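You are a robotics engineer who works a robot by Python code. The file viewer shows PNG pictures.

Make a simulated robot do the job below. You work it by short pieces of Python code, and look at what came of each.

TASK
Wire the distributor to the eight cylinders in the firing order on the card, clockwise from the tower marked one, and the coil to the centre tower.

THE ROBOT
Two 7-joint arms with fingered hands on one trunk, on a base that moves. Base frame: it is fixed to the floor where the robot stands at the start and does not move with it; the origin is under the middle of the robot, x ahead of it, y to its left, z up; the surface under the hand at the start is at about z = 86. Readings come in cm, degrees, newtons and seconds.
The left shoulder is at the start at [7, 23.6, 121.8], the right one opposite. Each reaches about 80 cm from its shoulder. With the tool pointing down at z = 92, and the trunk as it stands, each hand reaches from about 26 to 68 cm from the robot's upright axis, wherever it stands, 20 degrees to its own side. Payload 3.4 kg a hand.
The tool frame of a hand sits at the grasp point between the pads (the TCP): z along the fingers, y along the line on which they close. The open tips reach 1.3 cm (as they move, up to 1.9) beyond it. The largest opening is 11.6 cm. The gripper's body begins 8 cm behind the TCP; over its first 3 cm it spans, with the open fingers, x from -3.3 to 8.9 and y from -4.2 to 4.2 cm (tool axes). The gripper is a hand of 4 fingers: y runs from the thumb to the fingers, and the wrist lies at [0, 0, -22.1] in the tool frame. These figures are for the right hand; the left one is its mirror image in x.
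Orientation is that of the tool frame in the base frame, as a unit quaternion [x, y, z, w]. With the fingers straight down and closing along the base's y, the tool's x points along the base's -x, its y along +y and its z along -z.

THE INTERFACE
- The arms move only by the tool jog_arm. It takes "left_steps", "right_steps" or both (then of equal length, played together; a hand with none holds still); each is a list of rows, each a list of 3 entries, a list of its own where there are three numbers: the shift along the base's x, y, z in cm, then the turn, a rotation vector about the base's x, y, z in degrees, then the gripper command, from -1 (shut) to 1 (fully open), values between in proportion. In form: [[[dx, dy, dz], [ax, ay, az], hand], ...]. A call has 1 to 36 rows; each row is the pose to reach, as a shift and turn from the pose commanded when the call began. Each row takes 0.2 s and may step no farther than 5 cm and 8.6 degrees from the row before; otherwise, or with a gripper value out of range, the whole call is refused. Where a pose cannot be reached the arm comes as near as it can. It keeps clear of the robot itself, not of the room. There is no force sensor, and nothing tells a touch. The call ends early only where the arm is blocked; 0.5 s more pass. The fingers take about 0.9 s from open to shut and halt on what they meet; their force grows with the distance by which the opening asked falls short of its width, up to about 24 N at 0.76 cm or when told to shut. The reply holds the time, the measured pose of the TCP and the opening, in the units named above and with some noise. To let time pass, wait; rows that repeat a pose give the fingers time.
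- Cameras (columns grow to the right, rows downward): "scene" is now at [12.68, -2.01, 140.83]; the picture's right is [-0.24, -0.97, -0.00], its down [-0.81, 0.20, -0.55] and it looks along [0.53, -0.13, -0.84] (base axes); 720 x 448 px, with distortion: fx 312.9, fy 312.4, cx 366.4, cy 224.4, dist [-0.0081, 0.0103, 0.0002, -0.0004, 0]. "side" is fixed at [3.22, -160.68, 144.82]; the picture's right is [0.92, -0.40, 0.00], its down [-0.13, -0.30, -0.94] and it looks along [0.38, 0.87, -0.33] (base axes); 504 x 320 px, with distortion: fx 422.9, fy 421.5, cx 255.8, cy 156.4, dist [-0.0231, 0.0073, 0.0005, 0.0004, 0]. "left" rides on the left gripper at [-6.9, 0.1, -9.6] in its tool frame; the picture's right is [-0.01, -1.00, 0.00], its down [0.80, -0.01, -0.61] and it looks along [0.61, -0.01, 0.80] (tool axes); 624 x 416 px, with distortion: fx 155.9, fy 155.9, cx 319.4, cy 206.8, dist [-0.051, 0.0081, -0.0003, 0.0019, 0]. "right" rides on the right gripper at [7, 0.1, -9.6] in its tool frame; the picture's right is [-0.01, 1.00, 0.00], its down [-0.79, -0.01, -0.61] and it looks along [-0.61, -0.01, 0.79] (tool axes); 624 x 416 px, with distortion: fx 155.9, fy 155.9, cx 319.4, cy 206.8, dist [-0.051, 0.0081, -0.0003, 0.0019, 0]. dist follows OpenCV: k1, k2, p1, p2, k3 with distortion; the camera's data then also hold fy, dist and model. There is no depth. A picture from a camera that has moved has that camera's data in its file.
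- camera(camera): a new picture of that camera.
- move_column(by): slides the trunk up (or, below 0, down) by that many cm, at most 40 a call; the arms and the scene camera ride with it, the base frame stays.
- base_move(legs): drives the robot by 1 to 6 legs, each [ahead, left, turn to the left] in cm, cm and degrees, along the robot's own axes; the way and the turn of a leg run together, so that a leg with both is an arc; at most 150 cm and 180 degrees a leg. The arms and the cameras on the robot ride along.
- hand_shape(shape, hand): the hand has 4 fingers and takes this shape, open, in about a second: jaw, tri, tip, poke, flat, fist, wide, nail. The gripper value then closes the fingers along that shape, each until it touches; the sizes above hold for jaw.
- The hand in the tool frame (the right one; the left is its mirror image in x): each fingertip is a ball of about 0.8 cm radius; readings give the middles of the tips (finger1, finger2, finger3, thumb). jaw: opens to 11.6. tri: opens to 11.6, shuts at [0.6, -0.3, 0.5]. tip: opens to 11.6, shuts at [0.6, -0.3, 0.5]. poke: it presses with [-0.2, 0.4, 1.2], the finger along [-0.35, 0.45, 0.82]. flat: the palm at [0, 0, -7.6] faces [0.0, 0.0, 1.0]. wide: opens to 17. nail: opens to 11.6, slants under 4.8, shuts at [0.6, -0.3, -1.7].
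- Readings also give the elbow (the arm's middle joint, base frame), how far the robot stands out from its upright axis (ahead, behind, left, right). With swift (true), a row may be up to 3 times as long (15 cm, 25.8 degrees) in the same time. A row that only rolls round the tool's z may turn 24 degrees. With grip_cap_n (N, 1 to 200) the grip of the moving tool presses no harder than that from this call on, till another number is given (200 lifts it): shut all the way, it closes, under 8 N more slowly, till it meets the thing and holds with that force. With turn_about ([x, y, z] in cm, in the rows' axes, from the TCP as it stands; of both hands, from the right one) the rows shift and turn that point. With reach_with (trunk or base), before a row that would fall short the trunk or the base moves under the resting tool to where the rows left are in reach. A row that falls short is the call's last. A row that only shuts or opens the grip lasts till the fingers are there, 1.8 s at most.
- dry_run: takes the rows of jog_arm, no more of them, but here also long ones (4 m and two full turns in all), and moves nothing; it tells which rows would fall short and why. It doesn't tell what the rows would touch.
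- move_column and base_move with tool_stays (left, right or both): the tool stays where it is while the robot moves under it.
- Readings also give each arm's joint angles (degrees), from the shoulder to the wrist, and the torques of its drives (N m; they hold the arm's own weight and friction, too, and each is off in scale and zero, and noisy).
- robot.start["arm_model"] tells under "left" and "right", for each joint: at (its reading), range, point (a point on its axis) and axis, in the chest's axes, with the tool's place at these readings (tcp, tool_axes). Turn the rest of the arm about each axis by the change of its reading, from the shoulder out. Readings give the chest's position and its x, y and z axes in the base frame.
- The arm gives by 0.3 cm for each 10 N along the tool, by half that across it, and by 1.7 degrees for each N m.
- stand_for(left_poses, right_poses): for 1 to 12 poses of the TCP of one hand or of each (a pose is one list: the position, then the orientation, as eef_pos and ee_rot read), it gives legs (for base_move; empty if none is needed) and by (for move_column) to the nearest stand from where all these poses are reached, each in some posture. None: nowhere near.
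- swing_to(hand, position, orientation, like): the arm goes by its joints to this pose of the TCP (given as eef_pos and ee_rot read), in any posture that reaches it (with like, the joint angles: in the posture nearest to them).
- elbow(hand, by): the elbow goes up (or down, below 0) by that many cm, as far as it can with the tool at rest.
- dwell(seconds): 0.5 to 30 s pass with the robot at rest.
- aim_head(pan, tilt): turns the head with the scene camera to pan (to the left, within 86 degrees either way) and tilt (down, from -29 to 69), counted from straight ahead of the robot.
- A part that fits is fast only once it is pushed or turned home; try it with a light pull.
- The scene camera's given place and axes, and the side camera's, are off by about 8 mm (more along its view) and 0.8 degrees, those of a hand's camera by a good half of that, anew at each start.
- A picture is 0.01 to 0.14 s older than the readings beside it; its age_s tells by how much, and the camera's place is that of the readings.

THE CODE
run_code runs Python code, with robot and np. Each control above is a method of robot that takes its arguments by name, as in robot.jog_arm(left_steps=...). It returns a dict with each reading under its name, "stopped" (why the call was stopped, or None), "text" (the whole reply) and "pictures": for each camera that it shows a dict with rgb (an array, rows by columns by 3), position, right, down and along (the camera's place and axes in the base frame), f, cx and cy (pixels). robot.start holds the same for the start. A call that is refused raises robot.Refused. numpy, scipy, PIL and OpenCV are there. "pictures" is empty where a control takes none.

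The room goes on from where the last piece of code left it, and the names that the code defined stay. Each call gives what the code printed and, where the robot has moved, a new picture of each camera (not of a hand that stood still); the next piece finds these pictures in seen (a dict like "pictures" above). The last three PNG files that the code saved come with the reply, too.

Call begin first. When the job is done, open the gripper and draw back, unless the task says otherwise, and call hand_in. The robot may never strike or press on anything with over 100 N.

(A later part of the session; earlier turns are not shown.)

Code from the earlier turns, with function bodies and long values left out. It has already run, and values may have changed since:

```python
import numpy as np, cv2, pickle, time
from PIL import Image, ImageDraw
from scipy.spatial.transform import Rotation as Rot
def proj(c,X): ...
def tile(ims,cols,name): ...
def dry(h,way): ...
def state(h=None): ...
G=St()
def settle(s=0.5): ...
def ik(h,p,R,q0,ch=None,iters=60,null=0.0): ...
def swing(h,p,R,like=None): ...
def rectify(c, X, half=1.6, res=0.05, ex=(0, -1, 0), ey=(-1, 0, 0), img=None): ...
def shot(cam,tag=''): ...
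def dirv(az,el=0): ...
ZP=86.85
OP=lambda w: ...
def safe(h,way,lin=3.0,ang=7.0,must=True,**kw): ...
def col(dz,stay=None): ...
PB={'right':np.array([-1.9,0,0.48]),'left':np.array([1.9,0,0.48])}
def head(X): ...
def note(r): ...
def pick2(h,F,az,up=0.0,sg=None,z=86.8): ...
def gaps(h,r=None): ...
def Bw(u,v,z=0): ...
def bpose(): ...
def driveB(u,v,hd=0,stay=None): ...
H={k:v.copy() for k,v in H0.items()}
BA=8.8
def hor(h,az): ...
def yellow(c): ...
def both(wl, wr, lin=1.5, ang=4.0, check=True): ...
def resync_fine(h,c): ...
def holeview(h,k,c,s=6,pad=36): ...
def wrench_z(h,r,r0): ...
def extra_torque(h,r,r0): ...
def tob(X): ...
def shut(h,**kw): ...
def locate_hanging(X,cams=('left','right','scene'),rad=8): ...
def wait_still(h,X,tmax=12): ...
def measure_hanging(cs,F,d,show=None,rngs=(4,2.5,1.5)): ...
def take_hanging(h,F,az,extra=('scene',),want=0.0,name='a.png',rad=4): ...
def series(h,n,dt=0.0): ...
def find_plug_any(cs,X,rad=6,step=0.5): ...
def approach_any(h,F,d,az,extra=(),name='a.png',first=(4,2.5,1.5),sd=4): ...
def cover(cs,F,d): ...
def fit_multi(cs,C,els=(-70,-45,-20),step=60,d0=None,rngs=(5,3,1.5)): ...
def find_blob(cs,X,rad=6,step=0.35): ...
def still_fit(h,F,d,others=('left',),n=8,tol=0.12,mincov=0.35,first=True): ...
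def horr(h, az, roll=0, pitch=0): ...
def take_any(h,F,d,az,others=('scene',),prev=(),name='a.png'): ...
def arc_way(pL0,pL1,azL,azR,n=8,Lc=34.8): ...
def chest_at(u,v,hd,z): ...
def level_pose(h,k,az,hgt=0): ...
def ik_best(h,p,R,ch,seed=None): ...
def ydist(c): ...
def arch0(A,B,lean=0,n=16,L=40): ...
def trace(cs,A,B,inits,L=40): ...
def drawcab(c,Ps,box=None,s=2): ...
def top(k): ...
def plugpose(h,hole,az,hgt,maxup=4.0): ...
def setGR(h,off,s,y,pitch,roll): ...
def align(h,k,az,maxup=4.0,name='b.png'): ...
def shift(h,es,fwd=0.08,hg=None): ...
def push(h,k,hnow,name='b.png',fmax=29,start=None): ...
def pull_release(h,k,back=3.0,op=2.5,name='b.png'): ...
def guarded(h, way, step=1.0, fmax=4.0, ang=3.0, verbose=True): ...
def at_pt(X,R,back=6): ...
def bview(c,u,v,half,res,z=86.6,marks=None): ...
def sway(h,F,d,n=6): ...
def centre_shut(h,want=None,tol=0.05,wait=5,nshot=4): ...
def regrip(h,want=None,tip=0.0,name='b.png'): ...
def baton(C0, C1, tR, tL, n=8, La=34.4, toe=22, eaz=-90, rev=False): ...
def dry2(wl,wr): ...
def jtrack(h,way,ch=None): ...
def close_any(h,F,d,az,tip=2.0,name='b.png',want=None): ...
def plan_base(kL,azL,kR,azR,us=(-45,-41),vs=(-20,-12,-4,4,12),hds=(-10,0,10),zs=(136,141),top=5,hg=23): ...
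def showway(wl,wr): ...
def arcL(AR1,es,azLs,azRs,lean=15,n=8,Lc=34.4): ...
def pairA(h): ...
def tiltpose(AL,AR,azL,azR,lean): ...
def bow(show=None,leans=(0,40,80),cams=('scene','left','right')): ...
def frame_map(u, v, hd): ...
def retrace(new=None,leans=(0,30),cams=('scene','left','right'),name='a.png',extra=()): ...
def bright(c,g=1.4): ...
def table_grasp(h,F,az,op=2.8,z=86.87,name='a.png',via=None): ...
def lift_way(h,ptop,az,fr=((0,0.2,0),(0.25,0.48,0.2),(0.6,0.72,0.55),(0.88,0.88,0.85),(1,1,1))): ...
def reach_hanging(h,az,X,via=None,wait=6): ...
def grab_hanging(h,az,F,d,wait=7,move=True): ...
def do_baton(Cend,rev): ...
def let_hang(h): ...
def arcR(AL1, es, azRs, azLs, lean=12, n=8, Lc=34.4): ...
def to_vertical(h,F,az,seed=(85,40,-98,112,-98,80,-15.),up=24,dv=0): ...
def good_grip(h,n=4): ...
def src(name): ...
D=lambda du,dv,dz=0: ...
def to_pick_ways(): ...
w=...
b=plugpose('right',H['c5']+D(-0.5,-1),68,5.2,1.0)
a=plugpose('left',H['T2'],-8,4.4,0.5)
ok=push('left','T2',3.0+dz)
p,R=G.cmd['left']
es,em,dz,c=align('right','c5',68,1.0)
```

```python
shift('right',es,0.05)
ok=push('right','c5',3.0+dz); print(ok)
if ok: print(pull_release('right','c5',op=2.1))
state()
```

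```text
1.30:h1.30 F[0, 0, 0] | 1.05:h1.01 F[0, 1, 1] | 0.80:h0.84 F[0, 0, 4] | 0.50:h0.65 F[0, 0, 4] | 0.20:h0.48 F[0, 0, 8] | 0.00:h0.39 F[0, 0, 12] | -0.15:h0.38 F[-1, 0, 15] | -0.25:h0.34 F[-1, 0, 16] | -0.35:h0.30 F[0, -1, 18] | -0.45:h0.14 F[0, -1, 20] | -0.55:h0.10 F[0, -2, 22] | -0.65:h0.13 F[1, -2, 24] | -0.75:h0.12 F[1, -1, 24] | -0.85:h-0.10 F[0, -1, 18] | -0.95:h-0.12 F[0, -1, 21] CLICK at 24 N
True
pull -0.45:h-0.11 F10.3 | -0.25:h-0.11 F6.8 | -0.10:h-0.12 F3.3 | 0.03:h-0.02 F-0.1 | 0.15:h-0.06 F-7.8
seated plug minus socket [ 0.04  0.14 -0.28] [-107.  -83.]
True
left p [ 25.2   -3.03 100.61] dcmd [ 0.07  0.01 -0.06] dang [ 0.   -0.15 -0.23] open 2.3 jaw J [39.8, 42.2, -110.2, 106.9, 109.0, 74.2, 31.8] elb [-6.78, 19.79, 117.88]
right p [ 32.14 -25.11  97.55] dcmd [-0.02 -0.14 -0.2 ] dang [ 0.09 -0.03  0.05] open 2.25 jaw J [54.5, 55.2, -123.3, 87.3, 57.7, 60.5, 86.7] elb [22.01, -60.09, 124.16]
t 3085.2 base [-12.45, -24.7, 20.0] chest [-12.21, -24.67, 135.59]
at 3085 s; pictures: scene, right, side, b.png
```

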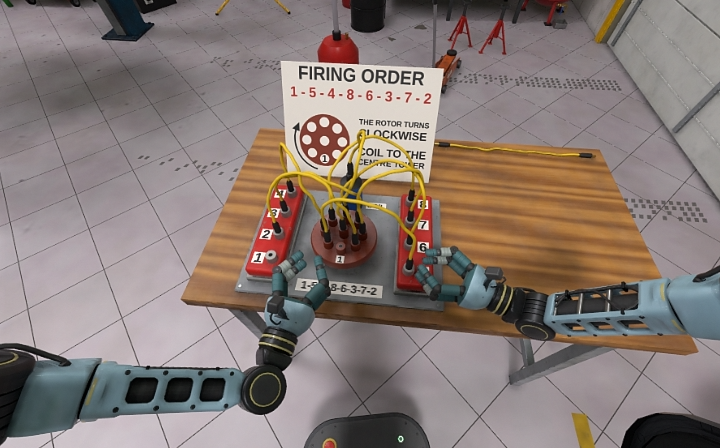

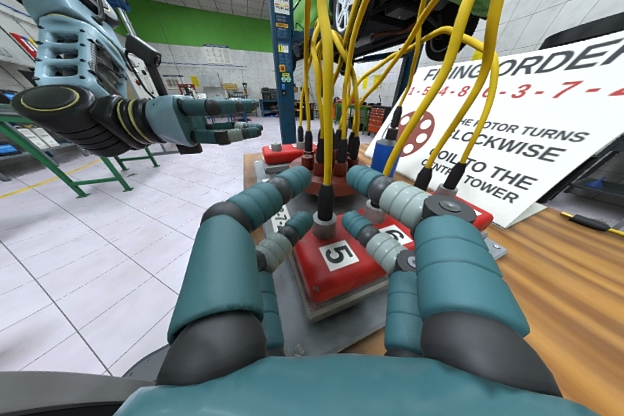

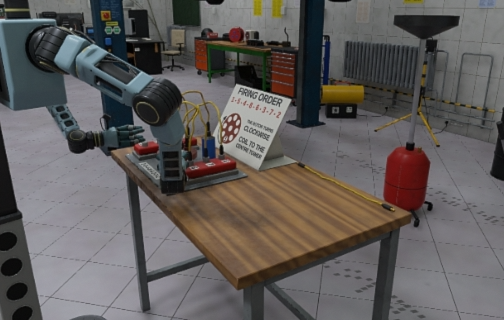

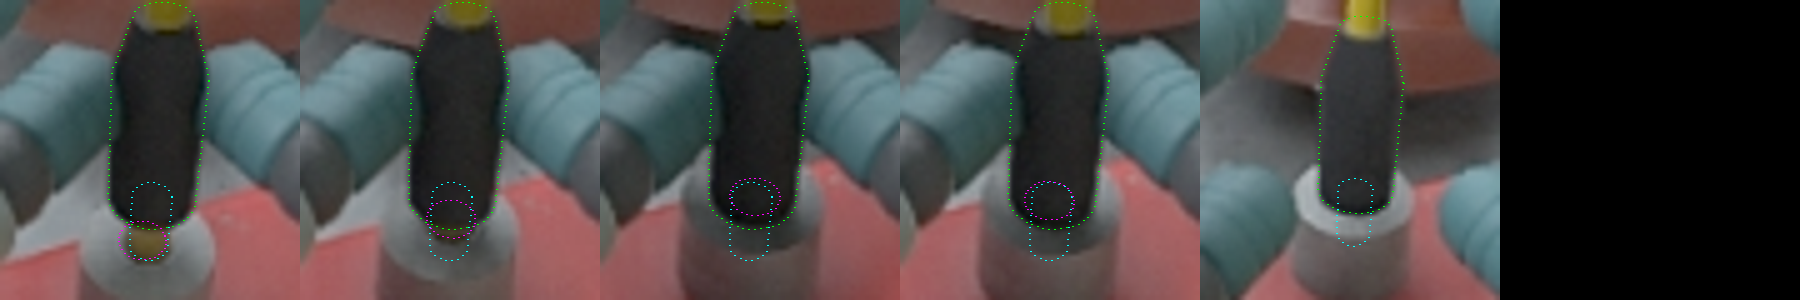

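```python
p,R=G.cmd['right']; print(guarded('right',[(p-R.apply([0,0,5])+[0,0,2],R,G.grip['right'])],step=1.0,fmax=4))
pl,Rl=G.cmd['left']; pr,Rr=G.cmd['right']
both([(pl+[0,0,5],Rl)],[(pr+[0,0,6],Rr)],lin=1.5,ang=4)
retrace('b',leans=(-20,0,20))
pl,Rl=G.cmd['left']; pr,Rr=G.cmd['right']
both([(pl+[0,0,5],Rl)],[(pr+[0,0,6],Rr)],lin=1.5,ang=4)
col(6)
wl,wr=to_pick_ways()
print([ (k,v) for k,v in G.last.items() if 'stands' in k or 'out' in k])
```

```text
guard ok [0.4, 0.6, 0.6, 1.6, 0.7]
True
e 2.4 4,0,101 5,-1,103 5,-2,105 6,-3,107 6,-5,109 6,-7,111 5,-9,112 5,-11,113 4,-14,112 2,-15,111 1,-16,109 0,-17,107 0,-17,105 -1,-16,102 -1,-15,100
d 3.4 3,3,101 4,2,103 5,1,106 7,2,108 8,1,109 10,0,110 12,-2,111 13,-5,112 13,-7,111 13,-9,110 13,-11,109 13,-13,107 12,-14,105 12,-15,102 12,-15,100
i 3.5 0,1,102 -1,1,104 0,-1,106 0,-2,108 0,-3,111 0,-3,113 2,-4,115 4,-4,116 6,-4,116 9,-4,116 10,-3,114 11,-3,112 12,-2,109 13,-2,107 14,-1,105
f 3.9 5,16,100 4,16,102 4,16,105 3,14,106 3,12,108 2,10,110 1,8,111 1,6,111 0,3,112 -1,1,111 0,-1,110 0,-3,108 1,-4,106 2,-4,103 3,-3,101
c 3.9 12,15,100 12,16,103 11,15,105 11,15,108 10,14,110 9,13,111 7,12,113 5,11,114 3,9,113 1,8,112 0,7,110 -1,7,108 -1,5,106 0,5,103 0,4,101
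g 5.0 0,-4,101 0,-4,104 0,-3,106 0,-4,109 0,-5,111 0,-7,113 0,-9,114 1,-11,114 2,-13,113 3,-15,112 4,-16,110 4,-16,107 5,-16,105 5,-16,102 5,-15,100
h 4.2 -1,15,100 1,16,102 1,15,105 0,14,107 0,13,109 0,11,111 0,9,112 0,7,113 -1,4,113 -2,2,112 -3,1,110 -3,-1,108 -3,-2,106 -3,-2,104 -3,-3,101
b 1.0 -3,3,101 -3,3,104 -3,3,106 -4,2,108 -4,1,110 -5,-1,112 -5,-4,112 -6,-6,112 -6,-9,112 -7,-11,111 -7,-12,109 -8,-14,107 -8,-15,105 -8,-15,102 -7,-15,100
[-12.51   4.5  116.67] [-10.78 -22.89 117.66] [ -7.81   7.98 126.  ] [ -2.37 -19.49 124.  ]
every row is in reach
left 
[[  52.   56. -100.  143.  131.   73.    7.    0.]
 [  61.   73.  -95.  133.  122.   32.   33.    0.]]
[[  75.   98. -115.  128.   31.   38.  116.    0.]
 [  79.   81. -119.  132.  110.   39.   47.    0.]]
[('stands out', [44.9, 26.3, 50.0, 57.3])]
at 3093 s; pictures: scene, right, left, side, a.png
```

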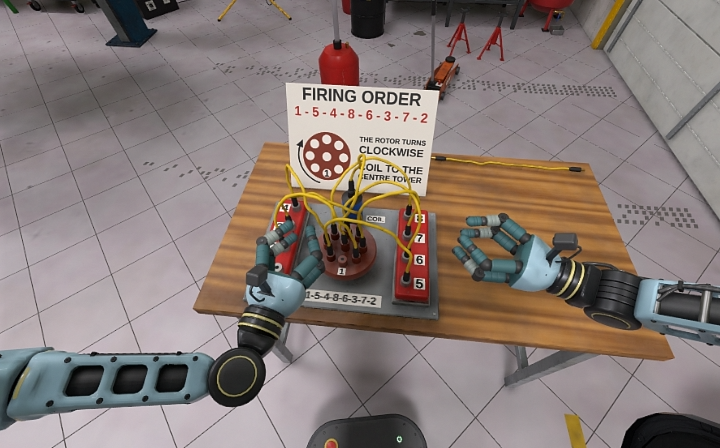

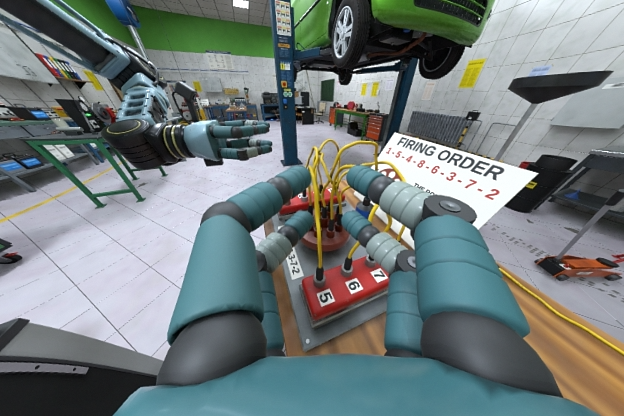

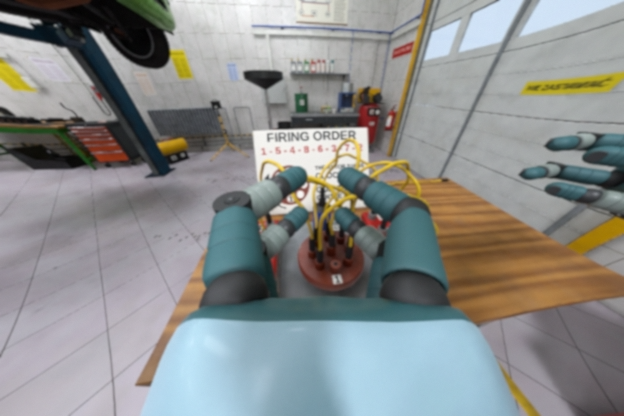

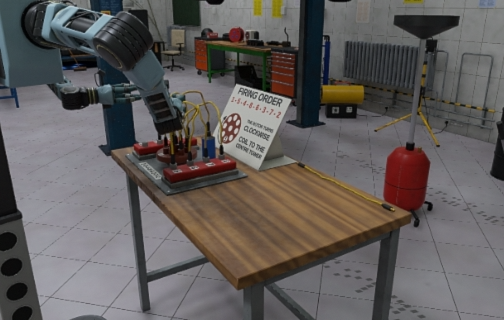

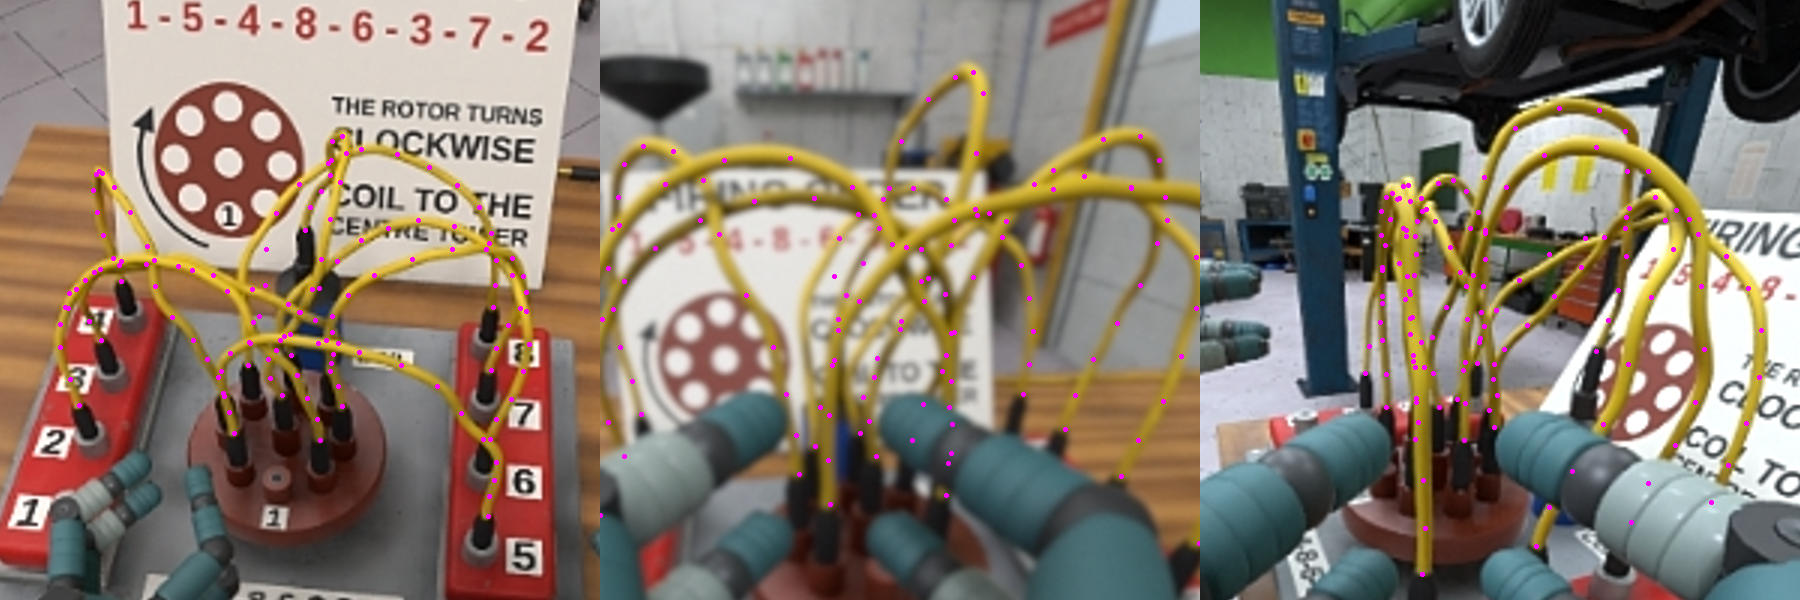

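```python
both(wl,wr,lin=2.5,ang=5)
driveB(-44,-52,0)
safe('right',[(Bw(4,-70,116),hor('right',30),OP(2.8))],lin=2.5)
safe('left',[(Bw(6,-38,127),hor('left',-38),OP(8))],lin=2.5)
pv,Rv,q,sp=to_vertical('right',Bw(-13.3,-53.5,ZP),BA+181,dv=-6)
if sp[:,2].min()>103 and sp[:,1].max()<-50: swing('right',pv,Rv,like=q)
cs=[]
for pan,tilt in((-45,45),(-85,40)):
    note(robot.aim_head(pan=pan,tilt=tilt)); cs.append(shot('scene'))
Image.fromarray(np.vstack([c['rgb'] for c in cs])).save('a.png')
tile([bview(c,0,-140,(120,130),0.4,z=0) for c in cs],2,'b.png')
state(); print(G.last['stands out'])
```

```text
[  86.   34. -101.  115.  -99.   80.   -9.] True path min/max [-24.4  -69.89 111.2 ] [  3.58 -53.17 130.03]
left p [ 49.43 -42.36 126.9 ] dcmd [-0.49 -0.15 -0.1 ] dang [-0.19  0.22 -0.05] open 7.85 jaw J [62.4, 79.0, -92.8, 131.2, 112.1, 26.0, 46.5] elb [8.98, -12.31, 137.63]
right p [ 40.99 -65.24 111.25] dcmd [-0.05  0.03 -0.03] dang [ 0.01 -0.11  0.18] open 2.83 jaw J [84.5, 34.2, -99.4, 115.5, -99.6, 80.7, -9.0] elb [38.53, -95.7, 138.86]
t 3109.7 base [2.64, -63.46, 8.6] chest [2.67, -63.61, 141.71]
[54.2, 26.3, 56.5, 42.8]
at 3110 s; pictures: scene, right, left, side, a.png, b.png
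```

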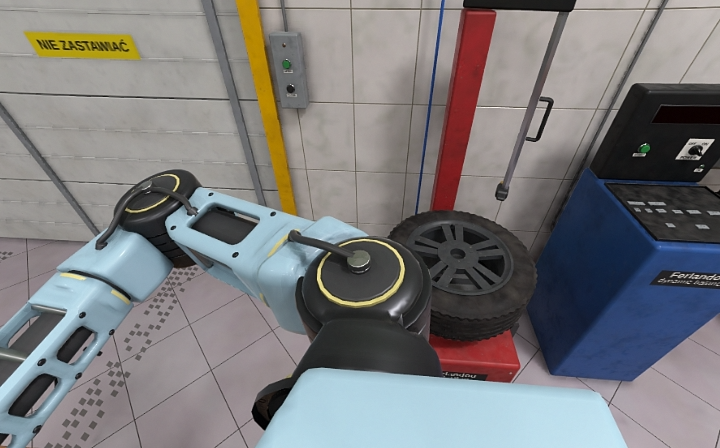

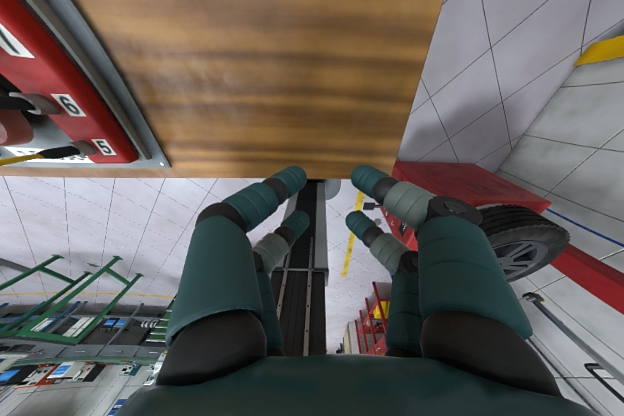

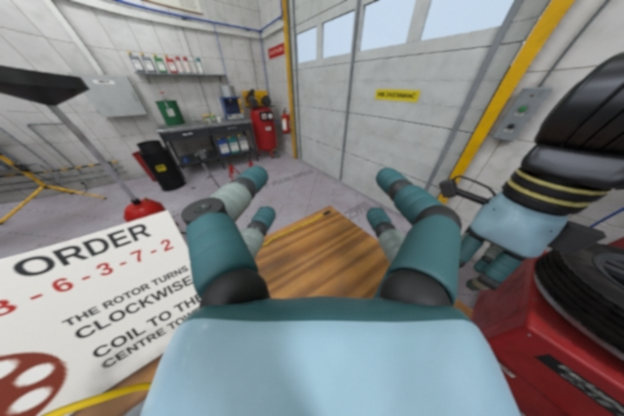

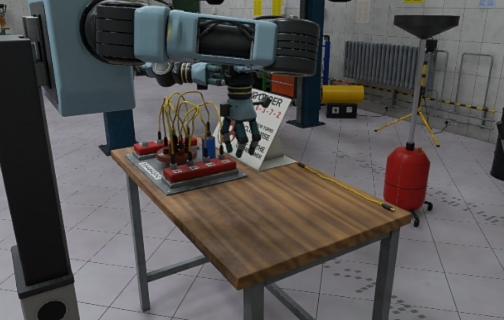

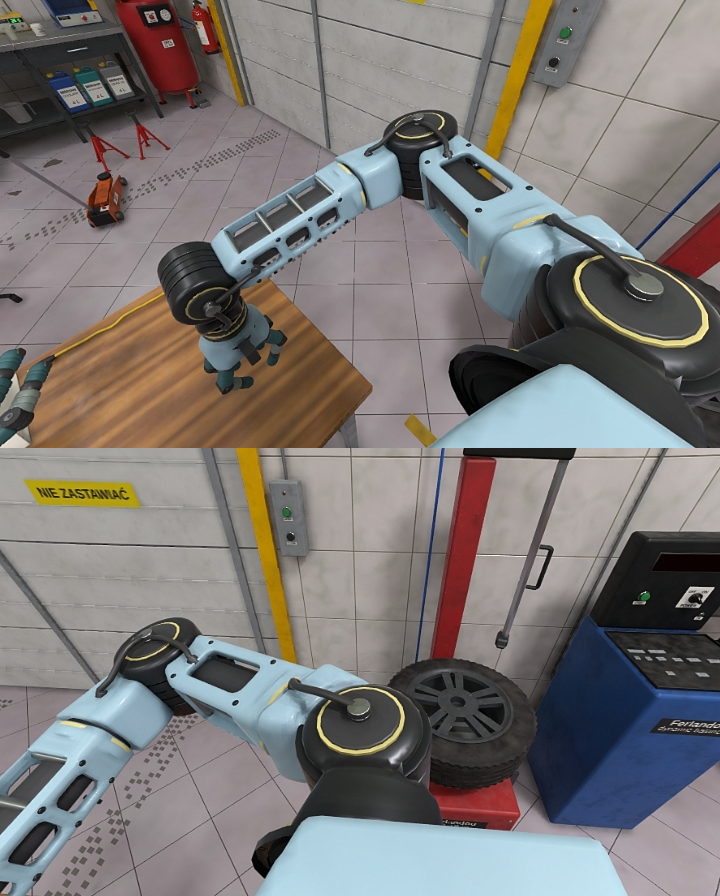

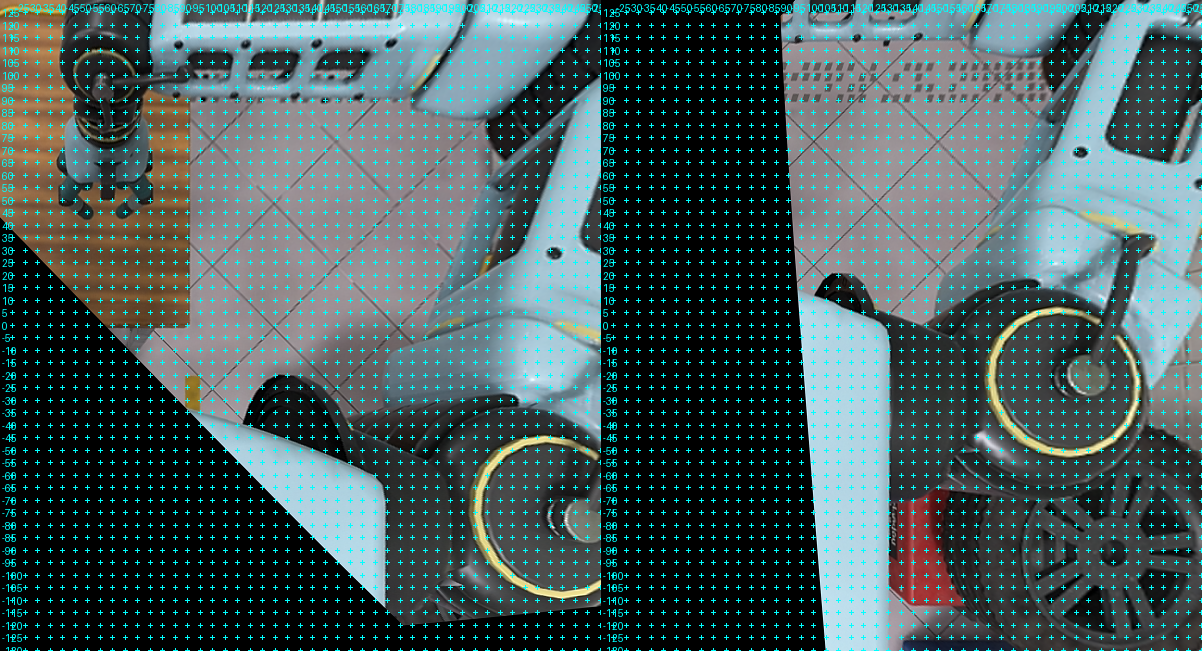

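```python
c=shot('right')
im=Image.fromarray(rectify(c,Bw(-30,-115,0),(70,70),0.16,ex=-dirv(BA+90),ey=-dirv(BA))); dd=ImageDraw.Draw(im)
for vv in range(-180,-44,10):
    for uu in range(-100,41,10):
        x=(70-(vv+115))/0.16; y=(70-(uu+30))/0.16; dd.line([x-2,y,x+2,y],fill=(0,255,255)); dd.line([x,y-2,x,y+2],fill=(0,255,255))
    dd.text((x+2,2),'%g'%vv,fill=(0,0,255))
for uu in range(-100,41,10): dd.text((2,(70-(uu+30))/0.16-5),'%g'%uu,fill=(0,0,255))
im.save('a.png')
print(src('ori')[1]); print(src('drive')[1])
Fb=Bw(40.6,-71.5,ZP)
p,R=pick2('right',Fb,BA-90,z=86.82)
print(robot.stand_for(right_poses=[[list(map(float,p)),list(map(float,R.as_quat()))]]) if False else '')
for u in(-44,-40,-36,-32):
  for zc in(115,122,130):
    best=None
    for tl in(0,15,30,45,60):
        Rt=Rot.from_rotvec(-dirv(BA+90)*np.radians(tl))*R; pt=p+R.apply(PB['right'])-Rt.apply(PB['right'])
        for v,hd in((-50,0),(-60,25),(-75,35)):
            q,e=ik('right',pt,Rt,np.array([70,10,-100,50,-100,40,-90.]),chest_at(u,v,hd,zc),iters=40,null=0.3)
            if e<0.2: best=(tl,v,hd,q.round()); break
        if best: break
    print(u,zc,best)
```

```text
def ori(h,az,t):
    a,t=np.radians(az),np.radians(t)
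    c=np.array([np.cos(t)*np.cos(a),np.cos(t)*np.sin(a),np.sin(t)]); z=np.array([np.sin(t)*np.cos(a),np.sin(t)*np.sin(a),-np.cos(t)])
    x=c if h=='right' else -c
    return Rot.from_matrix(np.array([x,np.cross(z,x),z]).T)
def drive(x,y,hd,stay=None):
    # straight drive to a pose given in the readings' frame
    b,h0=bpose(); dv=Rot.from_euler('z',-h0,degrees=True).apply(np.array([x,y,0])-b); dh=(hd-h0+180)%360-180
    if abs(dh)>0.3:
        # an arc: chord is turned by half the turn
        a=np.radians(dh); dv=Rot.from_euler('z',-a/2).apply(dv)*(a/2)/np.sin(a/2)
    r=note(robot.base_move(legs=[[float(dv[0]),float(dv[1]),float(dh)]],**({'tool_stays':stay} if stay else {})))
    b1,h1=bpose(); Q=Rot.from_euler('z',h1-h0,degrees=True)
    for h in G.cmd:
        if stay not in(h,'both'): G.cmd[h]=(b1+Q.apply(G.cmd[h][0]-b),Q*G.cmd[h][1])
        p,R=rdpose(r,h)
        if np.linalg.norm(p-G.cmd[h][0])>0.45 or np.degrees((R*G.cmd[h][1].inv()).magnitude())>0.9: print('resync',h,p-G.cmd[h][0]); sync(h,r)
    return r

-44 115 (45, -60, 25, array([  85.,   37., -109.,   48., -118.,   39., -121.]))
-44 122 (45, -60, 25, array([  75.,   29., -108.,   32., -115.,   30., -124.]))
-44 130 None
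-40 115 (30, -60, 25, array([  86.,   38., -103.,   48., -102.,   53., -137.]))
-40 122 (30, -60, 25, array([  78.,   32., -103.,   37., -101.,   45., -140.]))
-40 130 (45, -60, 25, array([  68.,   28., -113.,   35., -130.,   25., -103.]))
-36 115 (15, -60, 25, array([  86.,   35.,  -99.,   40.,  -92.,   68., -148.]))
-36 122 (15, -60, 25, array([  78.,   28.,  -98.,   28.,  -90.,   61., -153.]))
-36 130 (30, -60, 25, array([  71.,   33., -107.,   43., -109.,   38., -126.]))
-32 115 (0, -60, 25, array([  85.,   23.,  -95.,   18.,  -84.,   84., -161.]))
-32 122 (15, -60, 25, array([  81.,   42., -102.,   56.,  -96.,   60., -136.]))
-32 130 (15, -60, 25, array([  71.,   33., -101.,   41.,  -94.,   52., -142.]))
at 3110 s; pictures: a.png
```

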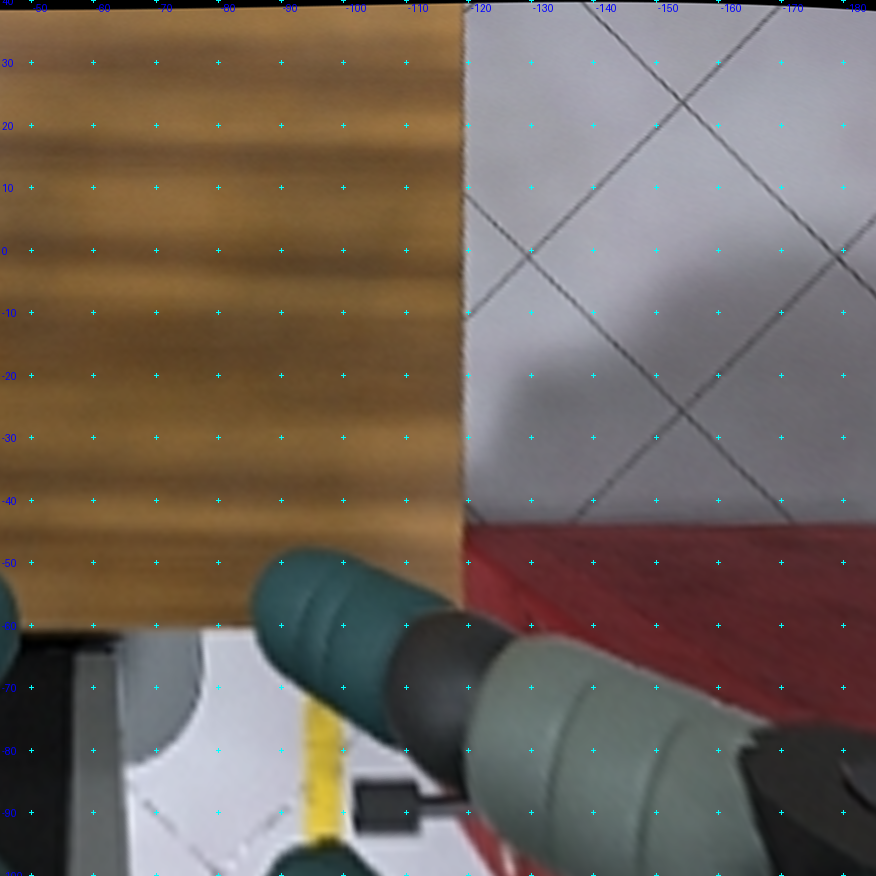

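```python
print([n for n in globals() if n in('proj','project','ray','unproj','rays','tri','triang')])
head(Bw(-10,-60,60))
cs_=shot('side'); sc=shot('scene')
def drawpts(c,polys,s=3):
    im=Image.fromarray(c['rgb']).resize((c['rgb'].shape[1]*s,c['rgb'].shape[0]*s),Image.BICUBIC); d=ImageDraw.Draw(im)
    for P,colr in polys:
        px=(np.array([np.ravel(proj(c,x)) for x in P])+0.5)*s; d.line([tuple(x) for x in px],fill=colr,width=1)
    return im
polys=[]
for du,colr in((-10,'red'),(0,'lime'),(10,'cyan')):
    polys.append(([Bw(-44+du,-62,z) for z in np.linspace(40,150,12)],colr))
for z in(100,110,120): polys.append(([Bw(uu,-62,z) for uu in np.linspace(-60,-30,5)],'yellow'))
leg=[([Bw(uu,vv,z) for z in np.linspace(0,86,12)],colr) for uu,vv,colr in((-14.5,-72,'magenta'),(-14.5,-67,'lime'),(-9.5,-72,'cyan'))]
drawpts(cs_,polys+leg).save('a.png'); drawpts(sc,leg,2).save('b.png')
for u in(-30,-26,-22):
  for v in(-28,-34):
    for hd in(0,12,24):
      o=[]
      for zc in(126,132,138,142):
        q,e=ik('right',p,R,np.array([80,20,-100,50,-95,70,-130.]),chest_at(u,v,hd,zc),iters=40,null=0.3)
        if e<0.15: o.append((zc,int(q[3]),int(q[5]),int(q[6])))
      if o: print(u,v,hd,o)
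```

```text
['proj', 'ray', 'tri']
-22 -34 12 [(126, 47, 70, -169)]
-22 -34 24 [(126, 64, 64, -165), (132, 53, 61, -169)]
at 3112 s; pictures: scene, side, a.png, b.png
```

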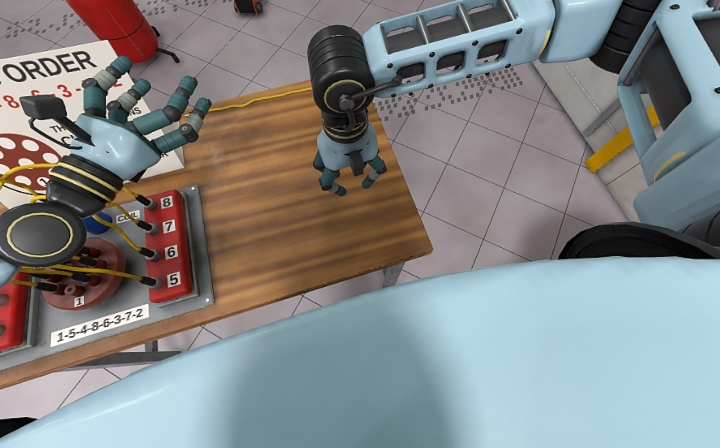

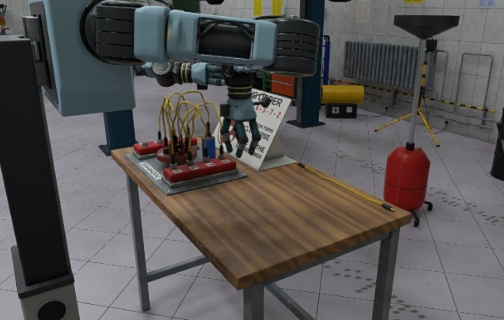

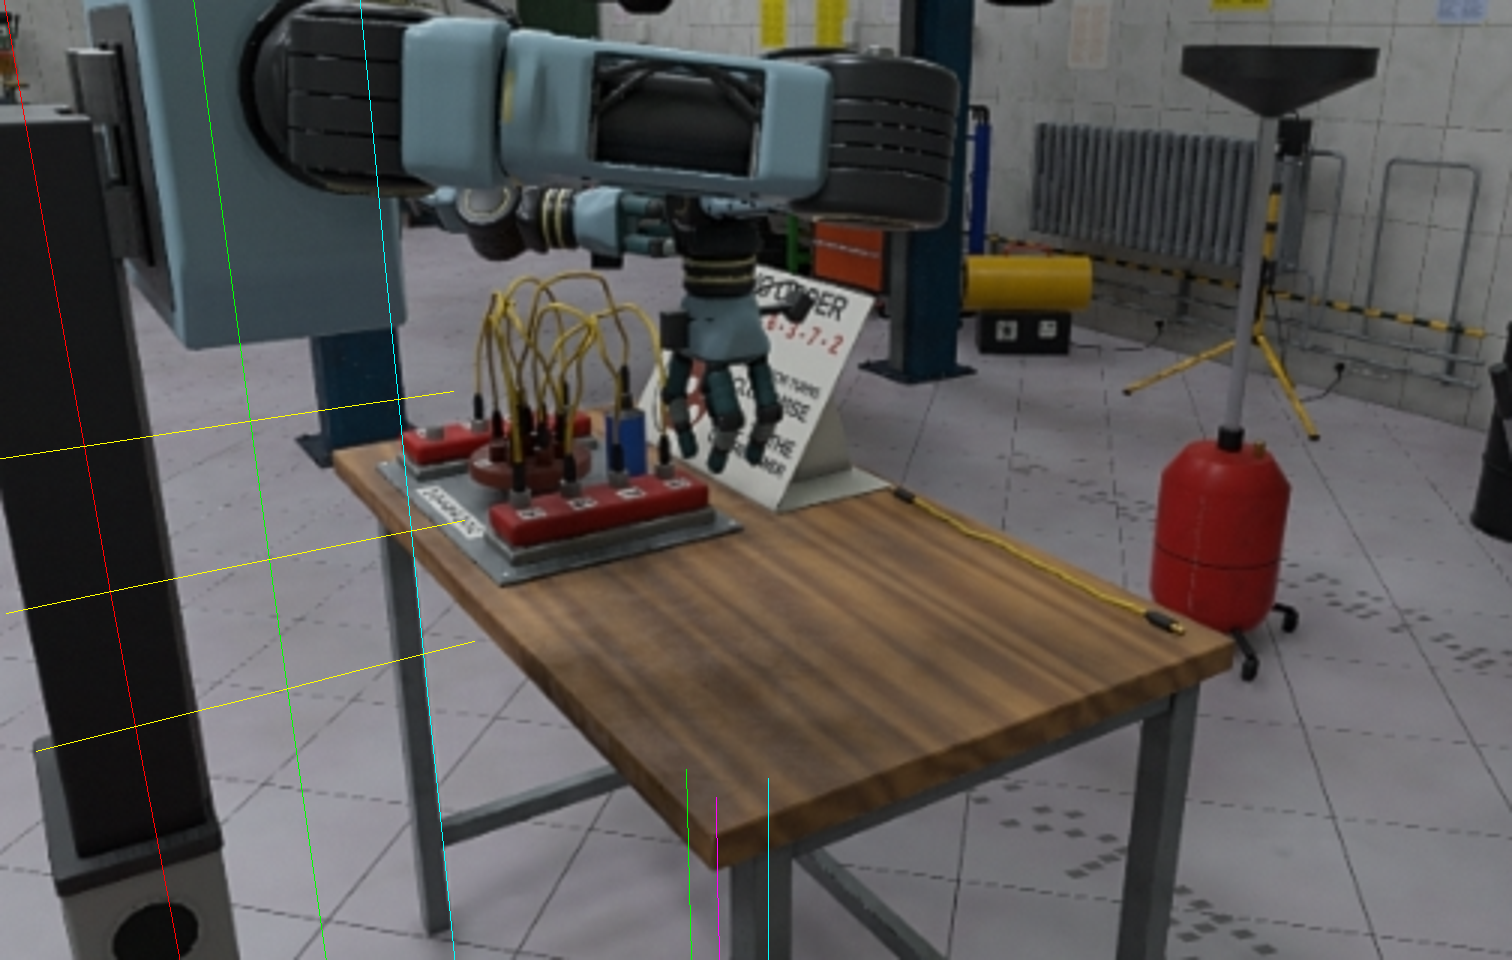

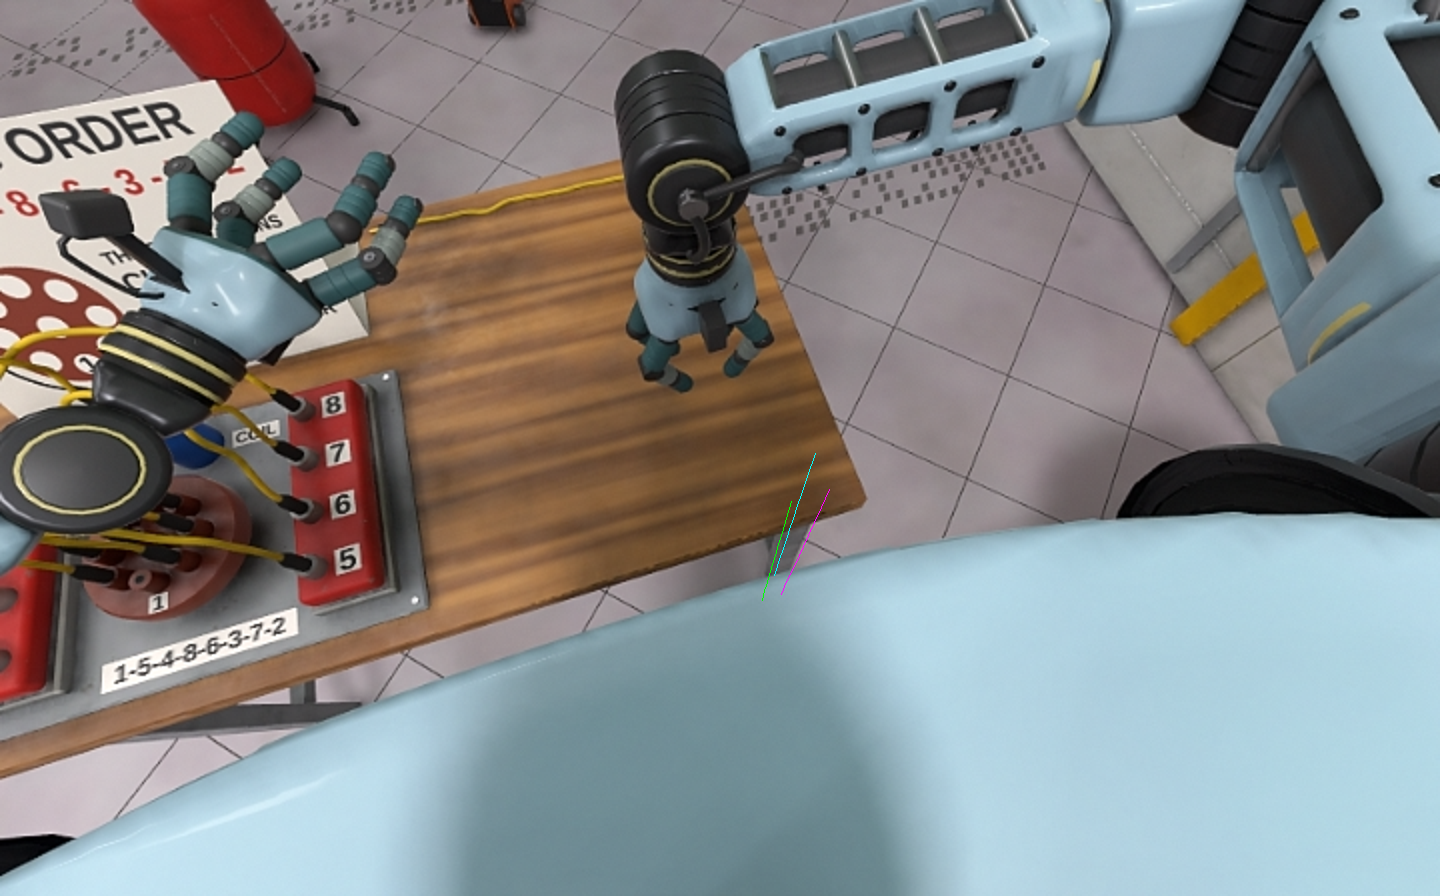

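```python
def rake_pose(u,v,z,az,pitch):
    R=horr('right',az,0,pitch); return Bw(u,v,z)-R.apply([-1.9,0,0.5]),R
for st in((-42,-40,15),(-38,-34,15),(-34,-30,15),(-34,-30,0),(-30,-30,0)):
  for pitch in(40,50):
    o=[]
    for zc in(120,125,130,135):
        q,e=ik('right',*rake_pose(42.6,-55,87,0,pitch),np.array([40,20,-90,50,90,0,20.]),chest_at(*st,zc),iters=40,null=0.3)
        if e<0.15: o.append((zc,q.round().astype(int).tolist()))
    print(st,pitch,o[-2:])
print(horr('right',0,0,45).apply([0,0,1]),horr('right',0,0,45).apply([1,0,0]))
```

```text
(-42, -40, 15) 40 []
(-42, -40, 15) 50 []
(-38, -34, 15) 40 []
(-38, -34, 15) 50 [(120, [88, 28, -135, 35, 110, -26, 117])]
(-34, -30, 15) 40 []
(-34, -30, 15) 50 [(130, [75, 33, -129, 36, 98, -16, 124])]
(-34, -30, 0) 40 [(120, [88, 14, -142, 38, 91, -13, 141]), (125, [71, 7, -123, 11, 111, -15, 102])]
(-34, -30, 0) 50 []
(-30, -30, 0) 40 []
(-30, -30, 0) 50 [(120, [89, 24, -125, 50, 86, -28, 132]), (125, [81, 19, -124, 39, 89, -24, 127])]
[ 0.7   0.11 -0.71] [0.7  0.11 0.71]
at 3112 s; pictures: none, as the robot has not moved
```

```python
def track_to(st,zc,pitch,v=-55,az=0):
    fm=frame_map(*st); b,h0=bpose(); X=Bw(st[0],st[1]); Q=Rot.from_euler('z',BA+st[2]-h0,degrees=True)
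    p0,R0=G.cmd['right']; p0=X+Q.apply(p0-b)+[0,0,zc-G.last['chest position'][2]]; R0=Q*R0
    p1,R1=rake_pose(42.6,v,87,az,pitch); rv=(R1*R0.inv()).as_rotvec()
    way=[(p0+(p1-p0)*s,Rot.from_rotvec(rv*s)*R0) for s in np.linspace(0.1,1,10)]
    return jtrack('right',way,chest_at(*st,zc))
for st in((-42,-40,15),(-38,-34,15),(-34,-30,15),(-34,-30,8)):
  for pitch in(40,50):
    for zc in(122,128,134):
        t=track_to(st,zc,pitch)
        if t[-1,-1]<0.5: print(st,pitch,zc,t[-1],t[:,-1].max())
```

```text
(-38, -34, 15) 40 122 [  73.   38.  -99.   47. -131.   26.  -33.    0.] 0.0
(-38, -34, 15) 40 128 [  66.   26. -100.   24. -117.   15.  -45.    0.] 0.0
(-38, -34, 15) 50 122 [  73.   29.  -92.   28. -104.   34.  -66.    0.] 0.0
(-34, -30, 15) 40 122 [  72.   53.  -98.   65. -142.   28.  -23.    0.] 0.0
(-34, -30, 15) 40 128 [  65.   45.  -98.   53. -148.   21.  -17.    0.] 0.0
(-34, -30, 15) 40 134 [  58.   32. -100.   30. -146.   10.  -16.    0.] 0.0
(-34, -30, 15) 50 122 [  74.   48.  -96.   56. -115.   35.  -49.    0.] 0.0
(-34, -30, 15) 50 128 [  68.   40.  -97.   43. -111.   27.  -53.    0.] 0.0
(-34, -30, 15) 50 134 [ 59.  23. -89.  11. -88.  20. -86.   0.] 0.0
(-34, -30, 8) 40 122 [  73.   38.  -99.   54. -134.   26.  -32.    0.] 0.0
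(-34, -30, 8) 40 128 [  67.   29. -101.   38. -133.   17.  -32.    0.] 0.0
(-34, -30, 8) 50 122 [  74.   32.  -94.   41. -109.   35.  -60.    0.] 0.0
(-34, -30, 8) 50 128 [ 66.  16. -86.  11. -96.  27. -84.   0.] 0.0
at 3112 s; pictures: none, as the robot has not moved
```

```python
stand=(-34,-30,15); fm=frame_map(*stand)
resync_fine('left',shot('left'))
safe('left',[(Bw(10,-34,146),hor('left',-35),OP(3))],lin=2.5)
w=fm(rake_pose(25,-58,118,0,55)); print(tob(w[0])); print(jtrack('right',[w]))
safe('right',[(w[0],w[1],-1)],lin=2.5,ang=5); state()
driveB(-44,-30,0); driveB(-42,-30,15); head(Bw(25,-50,86)); state(); print(G.last['stands out'])
```

```text
NOT REACHABLE: left hand would fall short: row 1 (row 1: joint 3, 5 at its end (1 is at the shoulder); short by 2.1 cm and 1.0 degrees; another posture of the arm reaches the last pose; with reach_with the robot looks for a place from which the rows are in reach)
Traceback (most recent call last):
  File "code269", line 3, in <module>
    safe('left',[(Bw(10,-34,146),hor('left',-35),OP(3))],lin=2.5)
    ~~~~^^^^^^^^^^^^^^^^^^^^^^^^^^^^^^^^^^^^^^^^^^^^^^^^^^^^^^^^^
RuntimeError: not reachable
at 3112 s; pictures: scene, side
```

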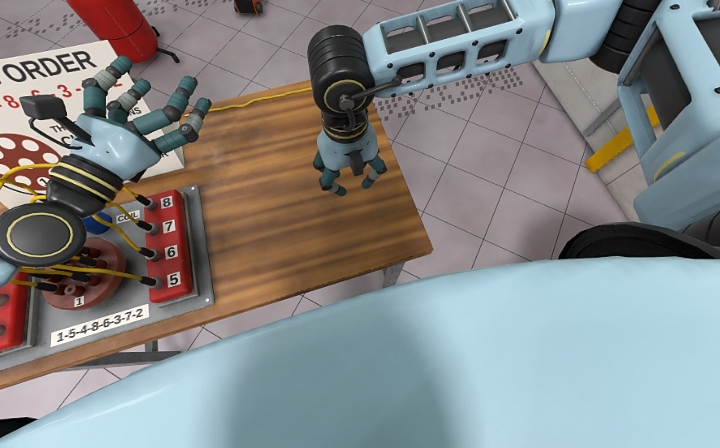

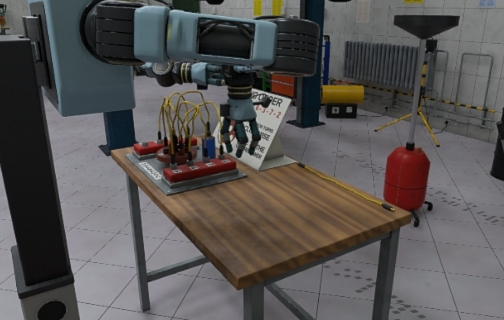

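```python
cands=[]
for u,v,z,az,pt in((10,-34,144,-35,10),(12,-30,144,-35,15),(10,-25,144,-45,0),(8,-20,144,-30,10),(14,-34,143,-40,0),(8,-15,144,-20,15),(12,-25,144,-20,20)):
    w=(Bw(u,v,z),horr('left',az,0,pt),OP(3)); t=dry('left',[w]); print((u,v,z,az,pt),t[:40].replace('\n',' '),jtrack('left',[w])[0])
```

```text
(10, -34, 144, -35, 10) left hand would fall short: row 1 (row 1 [ 170.   82. -147.  142.  164.   22.  -18.   28.]
(12, -30, 144, -35, 15) left hand would fall short: row 1 (row 1 [ 170.   76. -147.  123.  103.  -15.   93.   13.]
(10, -25, 144, -45, 0) every row is in reach left fingertips at [  6. 105. -11. 113.  31.  26. 159.   0.]
(8, -20, 144, -30, 10) every row is in reach left fingertips at [ 71. 103. -61. 122. 128. -18.  61.   0.]
(14, -34, 143, -40, 0) every row is in reach left fingertips at [ 103.   77. -102.  117.  138.    1.   45.    0.]
(8, -15, 144, -20, 15) every row is in reach left fingertips at [ 39. 118. -36. 122. 145. -11.  55.   0.]
(12, -25, 144, -20, 20) left hand would fall short: row 1 (row 1 [ 86.  94. -61. 144. 164.  56. -36.  37.]
at 3112 s; pictures: scene, side
```

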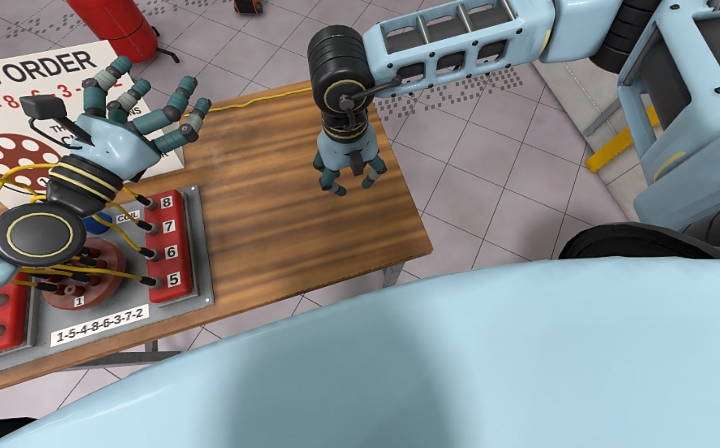

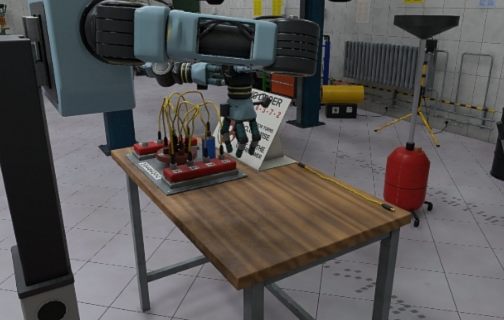

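```python
safe('left',[(Bw(14,-34,143),hor('left',-40),OP(3))],lin=2.5)
w=fm(rake_pose(25,-58,118,0,55)); print(tob(w[0])); print(jtrack('right',[w]))
safe('right',[(w[0],w[1],-1)],lin=2.5,ang=5); state()
driveB(-45,-30,0); driveB(-43,-30,15); head(Bw(25,-50,86)); state(); print(G.last['stands out'])
```

```text
[  6.85 -94.58 119.5 ]
[[  94.   87. -101.  115. -120.   59.  -38.    0.]]
left p [ 57.42 -37.27 143.04] dcmd [ 0.21 -0.24  0.04] dang [0.28 0.09 0.1 ] open 3.04 jaw J [106.1, 76.8, -104.5, 117.5, 153.0, 0.8, 30.5] elb [10.59, -12.38, 143.32]
right p [ 59.53 -98.25 119.48] dcmd [ 0.12 -0.26 -0.02] dang [0.13 0.26 0.31] open 0.0 jaw J [87.5, 87.7, -94.3, 115.6, -119.8, 59.6, -38.5] elb [20.74, -112.27, 140.82]
t 3118.8 base [2.64, -63.46, 8.6] chest [2.7, -63.86, 141.52]
resync left [0.52 0.36 0.02]
resync right [0.43 0.38 0.12]
left p [ 46.55  -1.96 142.93] dcmd [-0.13 -0.23 -0.09] dang [ 0.01  0.08 -0.02] open 3.04 jaw J [104.6, 76.9, -103.0, 117.4, 152.8, 0.7, 30.6] elb [-4.87, 10.06, 143.12]
right p [ 64.52 -60.17 119.42] dcmd [ 0.13 -0.09 -0.2 ] dang [ 0.07 -0.07  0.2 ] open 0.0 jaw J [87.4, 87.8, -94.4, 115.8, -119.9, 59.6, -38.4] elb [30.64, -84.11, 141.29]
t 3124.4 base [0.33, -41.78, 23.5] chest [0.7, -41.66, 141.71]
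[61.1, 26.3, 56.3, 57.1]
at 3124 s; pictures: scene, right, left, side
```

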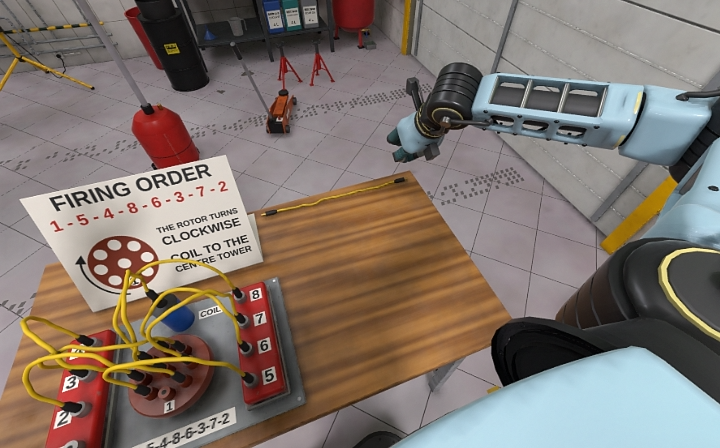

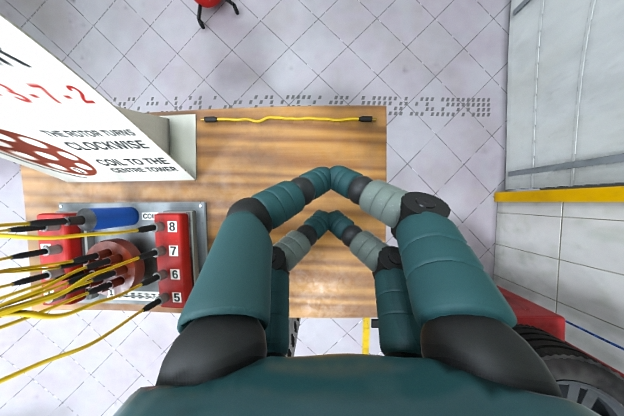

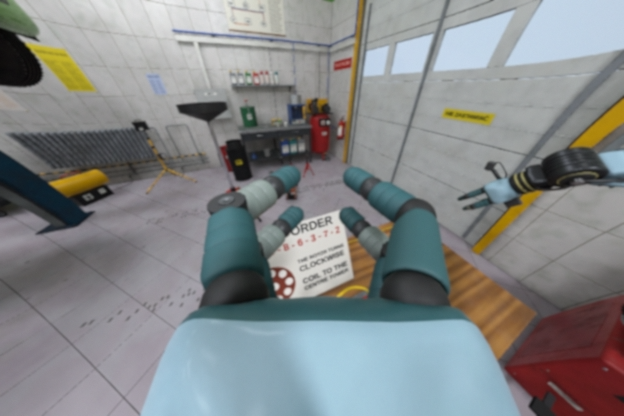

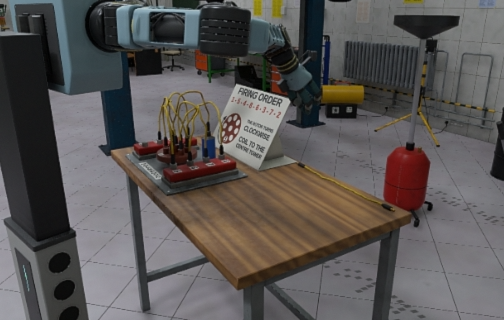

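```python
r=driveB(*stand); print(r.get('stopped'))
col(-14); head(Bw(28,-50,86)); state()
w=rake_pose(36,-55,94,0,45); print(jtrack('right',[w,rake_pose(42.6,-55,90,0,45),rake_pose(42.6,-55,87,0,45)]))
print(dry('right',[(x[0],x[1],-1) for x in (w,rake_pose(42.6,-55,90,0,45),rake_pose(42.6,-55,87,0,45),rake_pose(10,-55,87,0,60))])[:200])
safe('right',[(w[0],w[1],-1)],lin=2,ang=4); settle()
c=shot('right'); bview(c,36,-50,(30,12),0.05,z=86.45).save('a.png'); state()
```

```text
resync left [-0.81 -0.16  0.17]
resync right [-0.62 -0.2   0.01]
None
left p [ 55.16  -0.46 129.12] dcmd [ 0.26 -0.23 -0.07] dang [-0.14  0.18  0.  ] open 3.04 jaw J [103.8, 77.0, -102.4, 117.5, 149.7, 0.8, 33.5] elb [3.91, 11.45, 129.16]
right p [ 73.35 -58.45 105.57] dcmd [ 0.24  0.08 -0.06] dang [0. 0. 0.] open 0.0 jaw J [89.0, 87.7, -96.2, 115.6, -120.0, 59.3, -38.3] elb [39.93, -82.58, 127.46]
t 3129.8 base [9.58, -40.36, 23.8] chest [9.48, -40.31, 127.69]
[[  78.   65. -103.   88. -141.   38.  -20.    0.]
 [  74.   48. -104.   58. -128.   26.  -32.    0.]
 [  70.   44. -104.   51. -128.   22.  -32.    0.]]
every row is in reach
right fingertips at the last pose, as now bent (base frame): [[60.0, -58.5, 89.0], [56.7, -58.9, 87.0], [56.7, -58.0, 86.9], [59.7, -57.5, 88.9]]
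left p [ 55.16  -0.45 129.1 ] dcmd [ 0.26 -0.22 -0.09] dang [-0.13  0.26 -0.17] open 3.04 jaw J [103.9, 77.1, -102.5, 117.6, 149.7, 0.8, 33.5] elb [3.91, 11.45, 129.16]
right p [ 83.33 -54.38  95.56] dcmd [ 0.19 -0.11 -0.14] dang [-0.11  0.3   0.1 ] open 0.0 jaw J [75.1, 65.4, -99.5, 87.8, -141.2, 38.4, -21.6] elb [47.2, -75.65, 123.68]
t 3133.2 base [9.58, -40.36, 23.8] chest [9.52, -40.28, 127.69]
at 3133 s; pictures: scene, right, left, side, a.png
```

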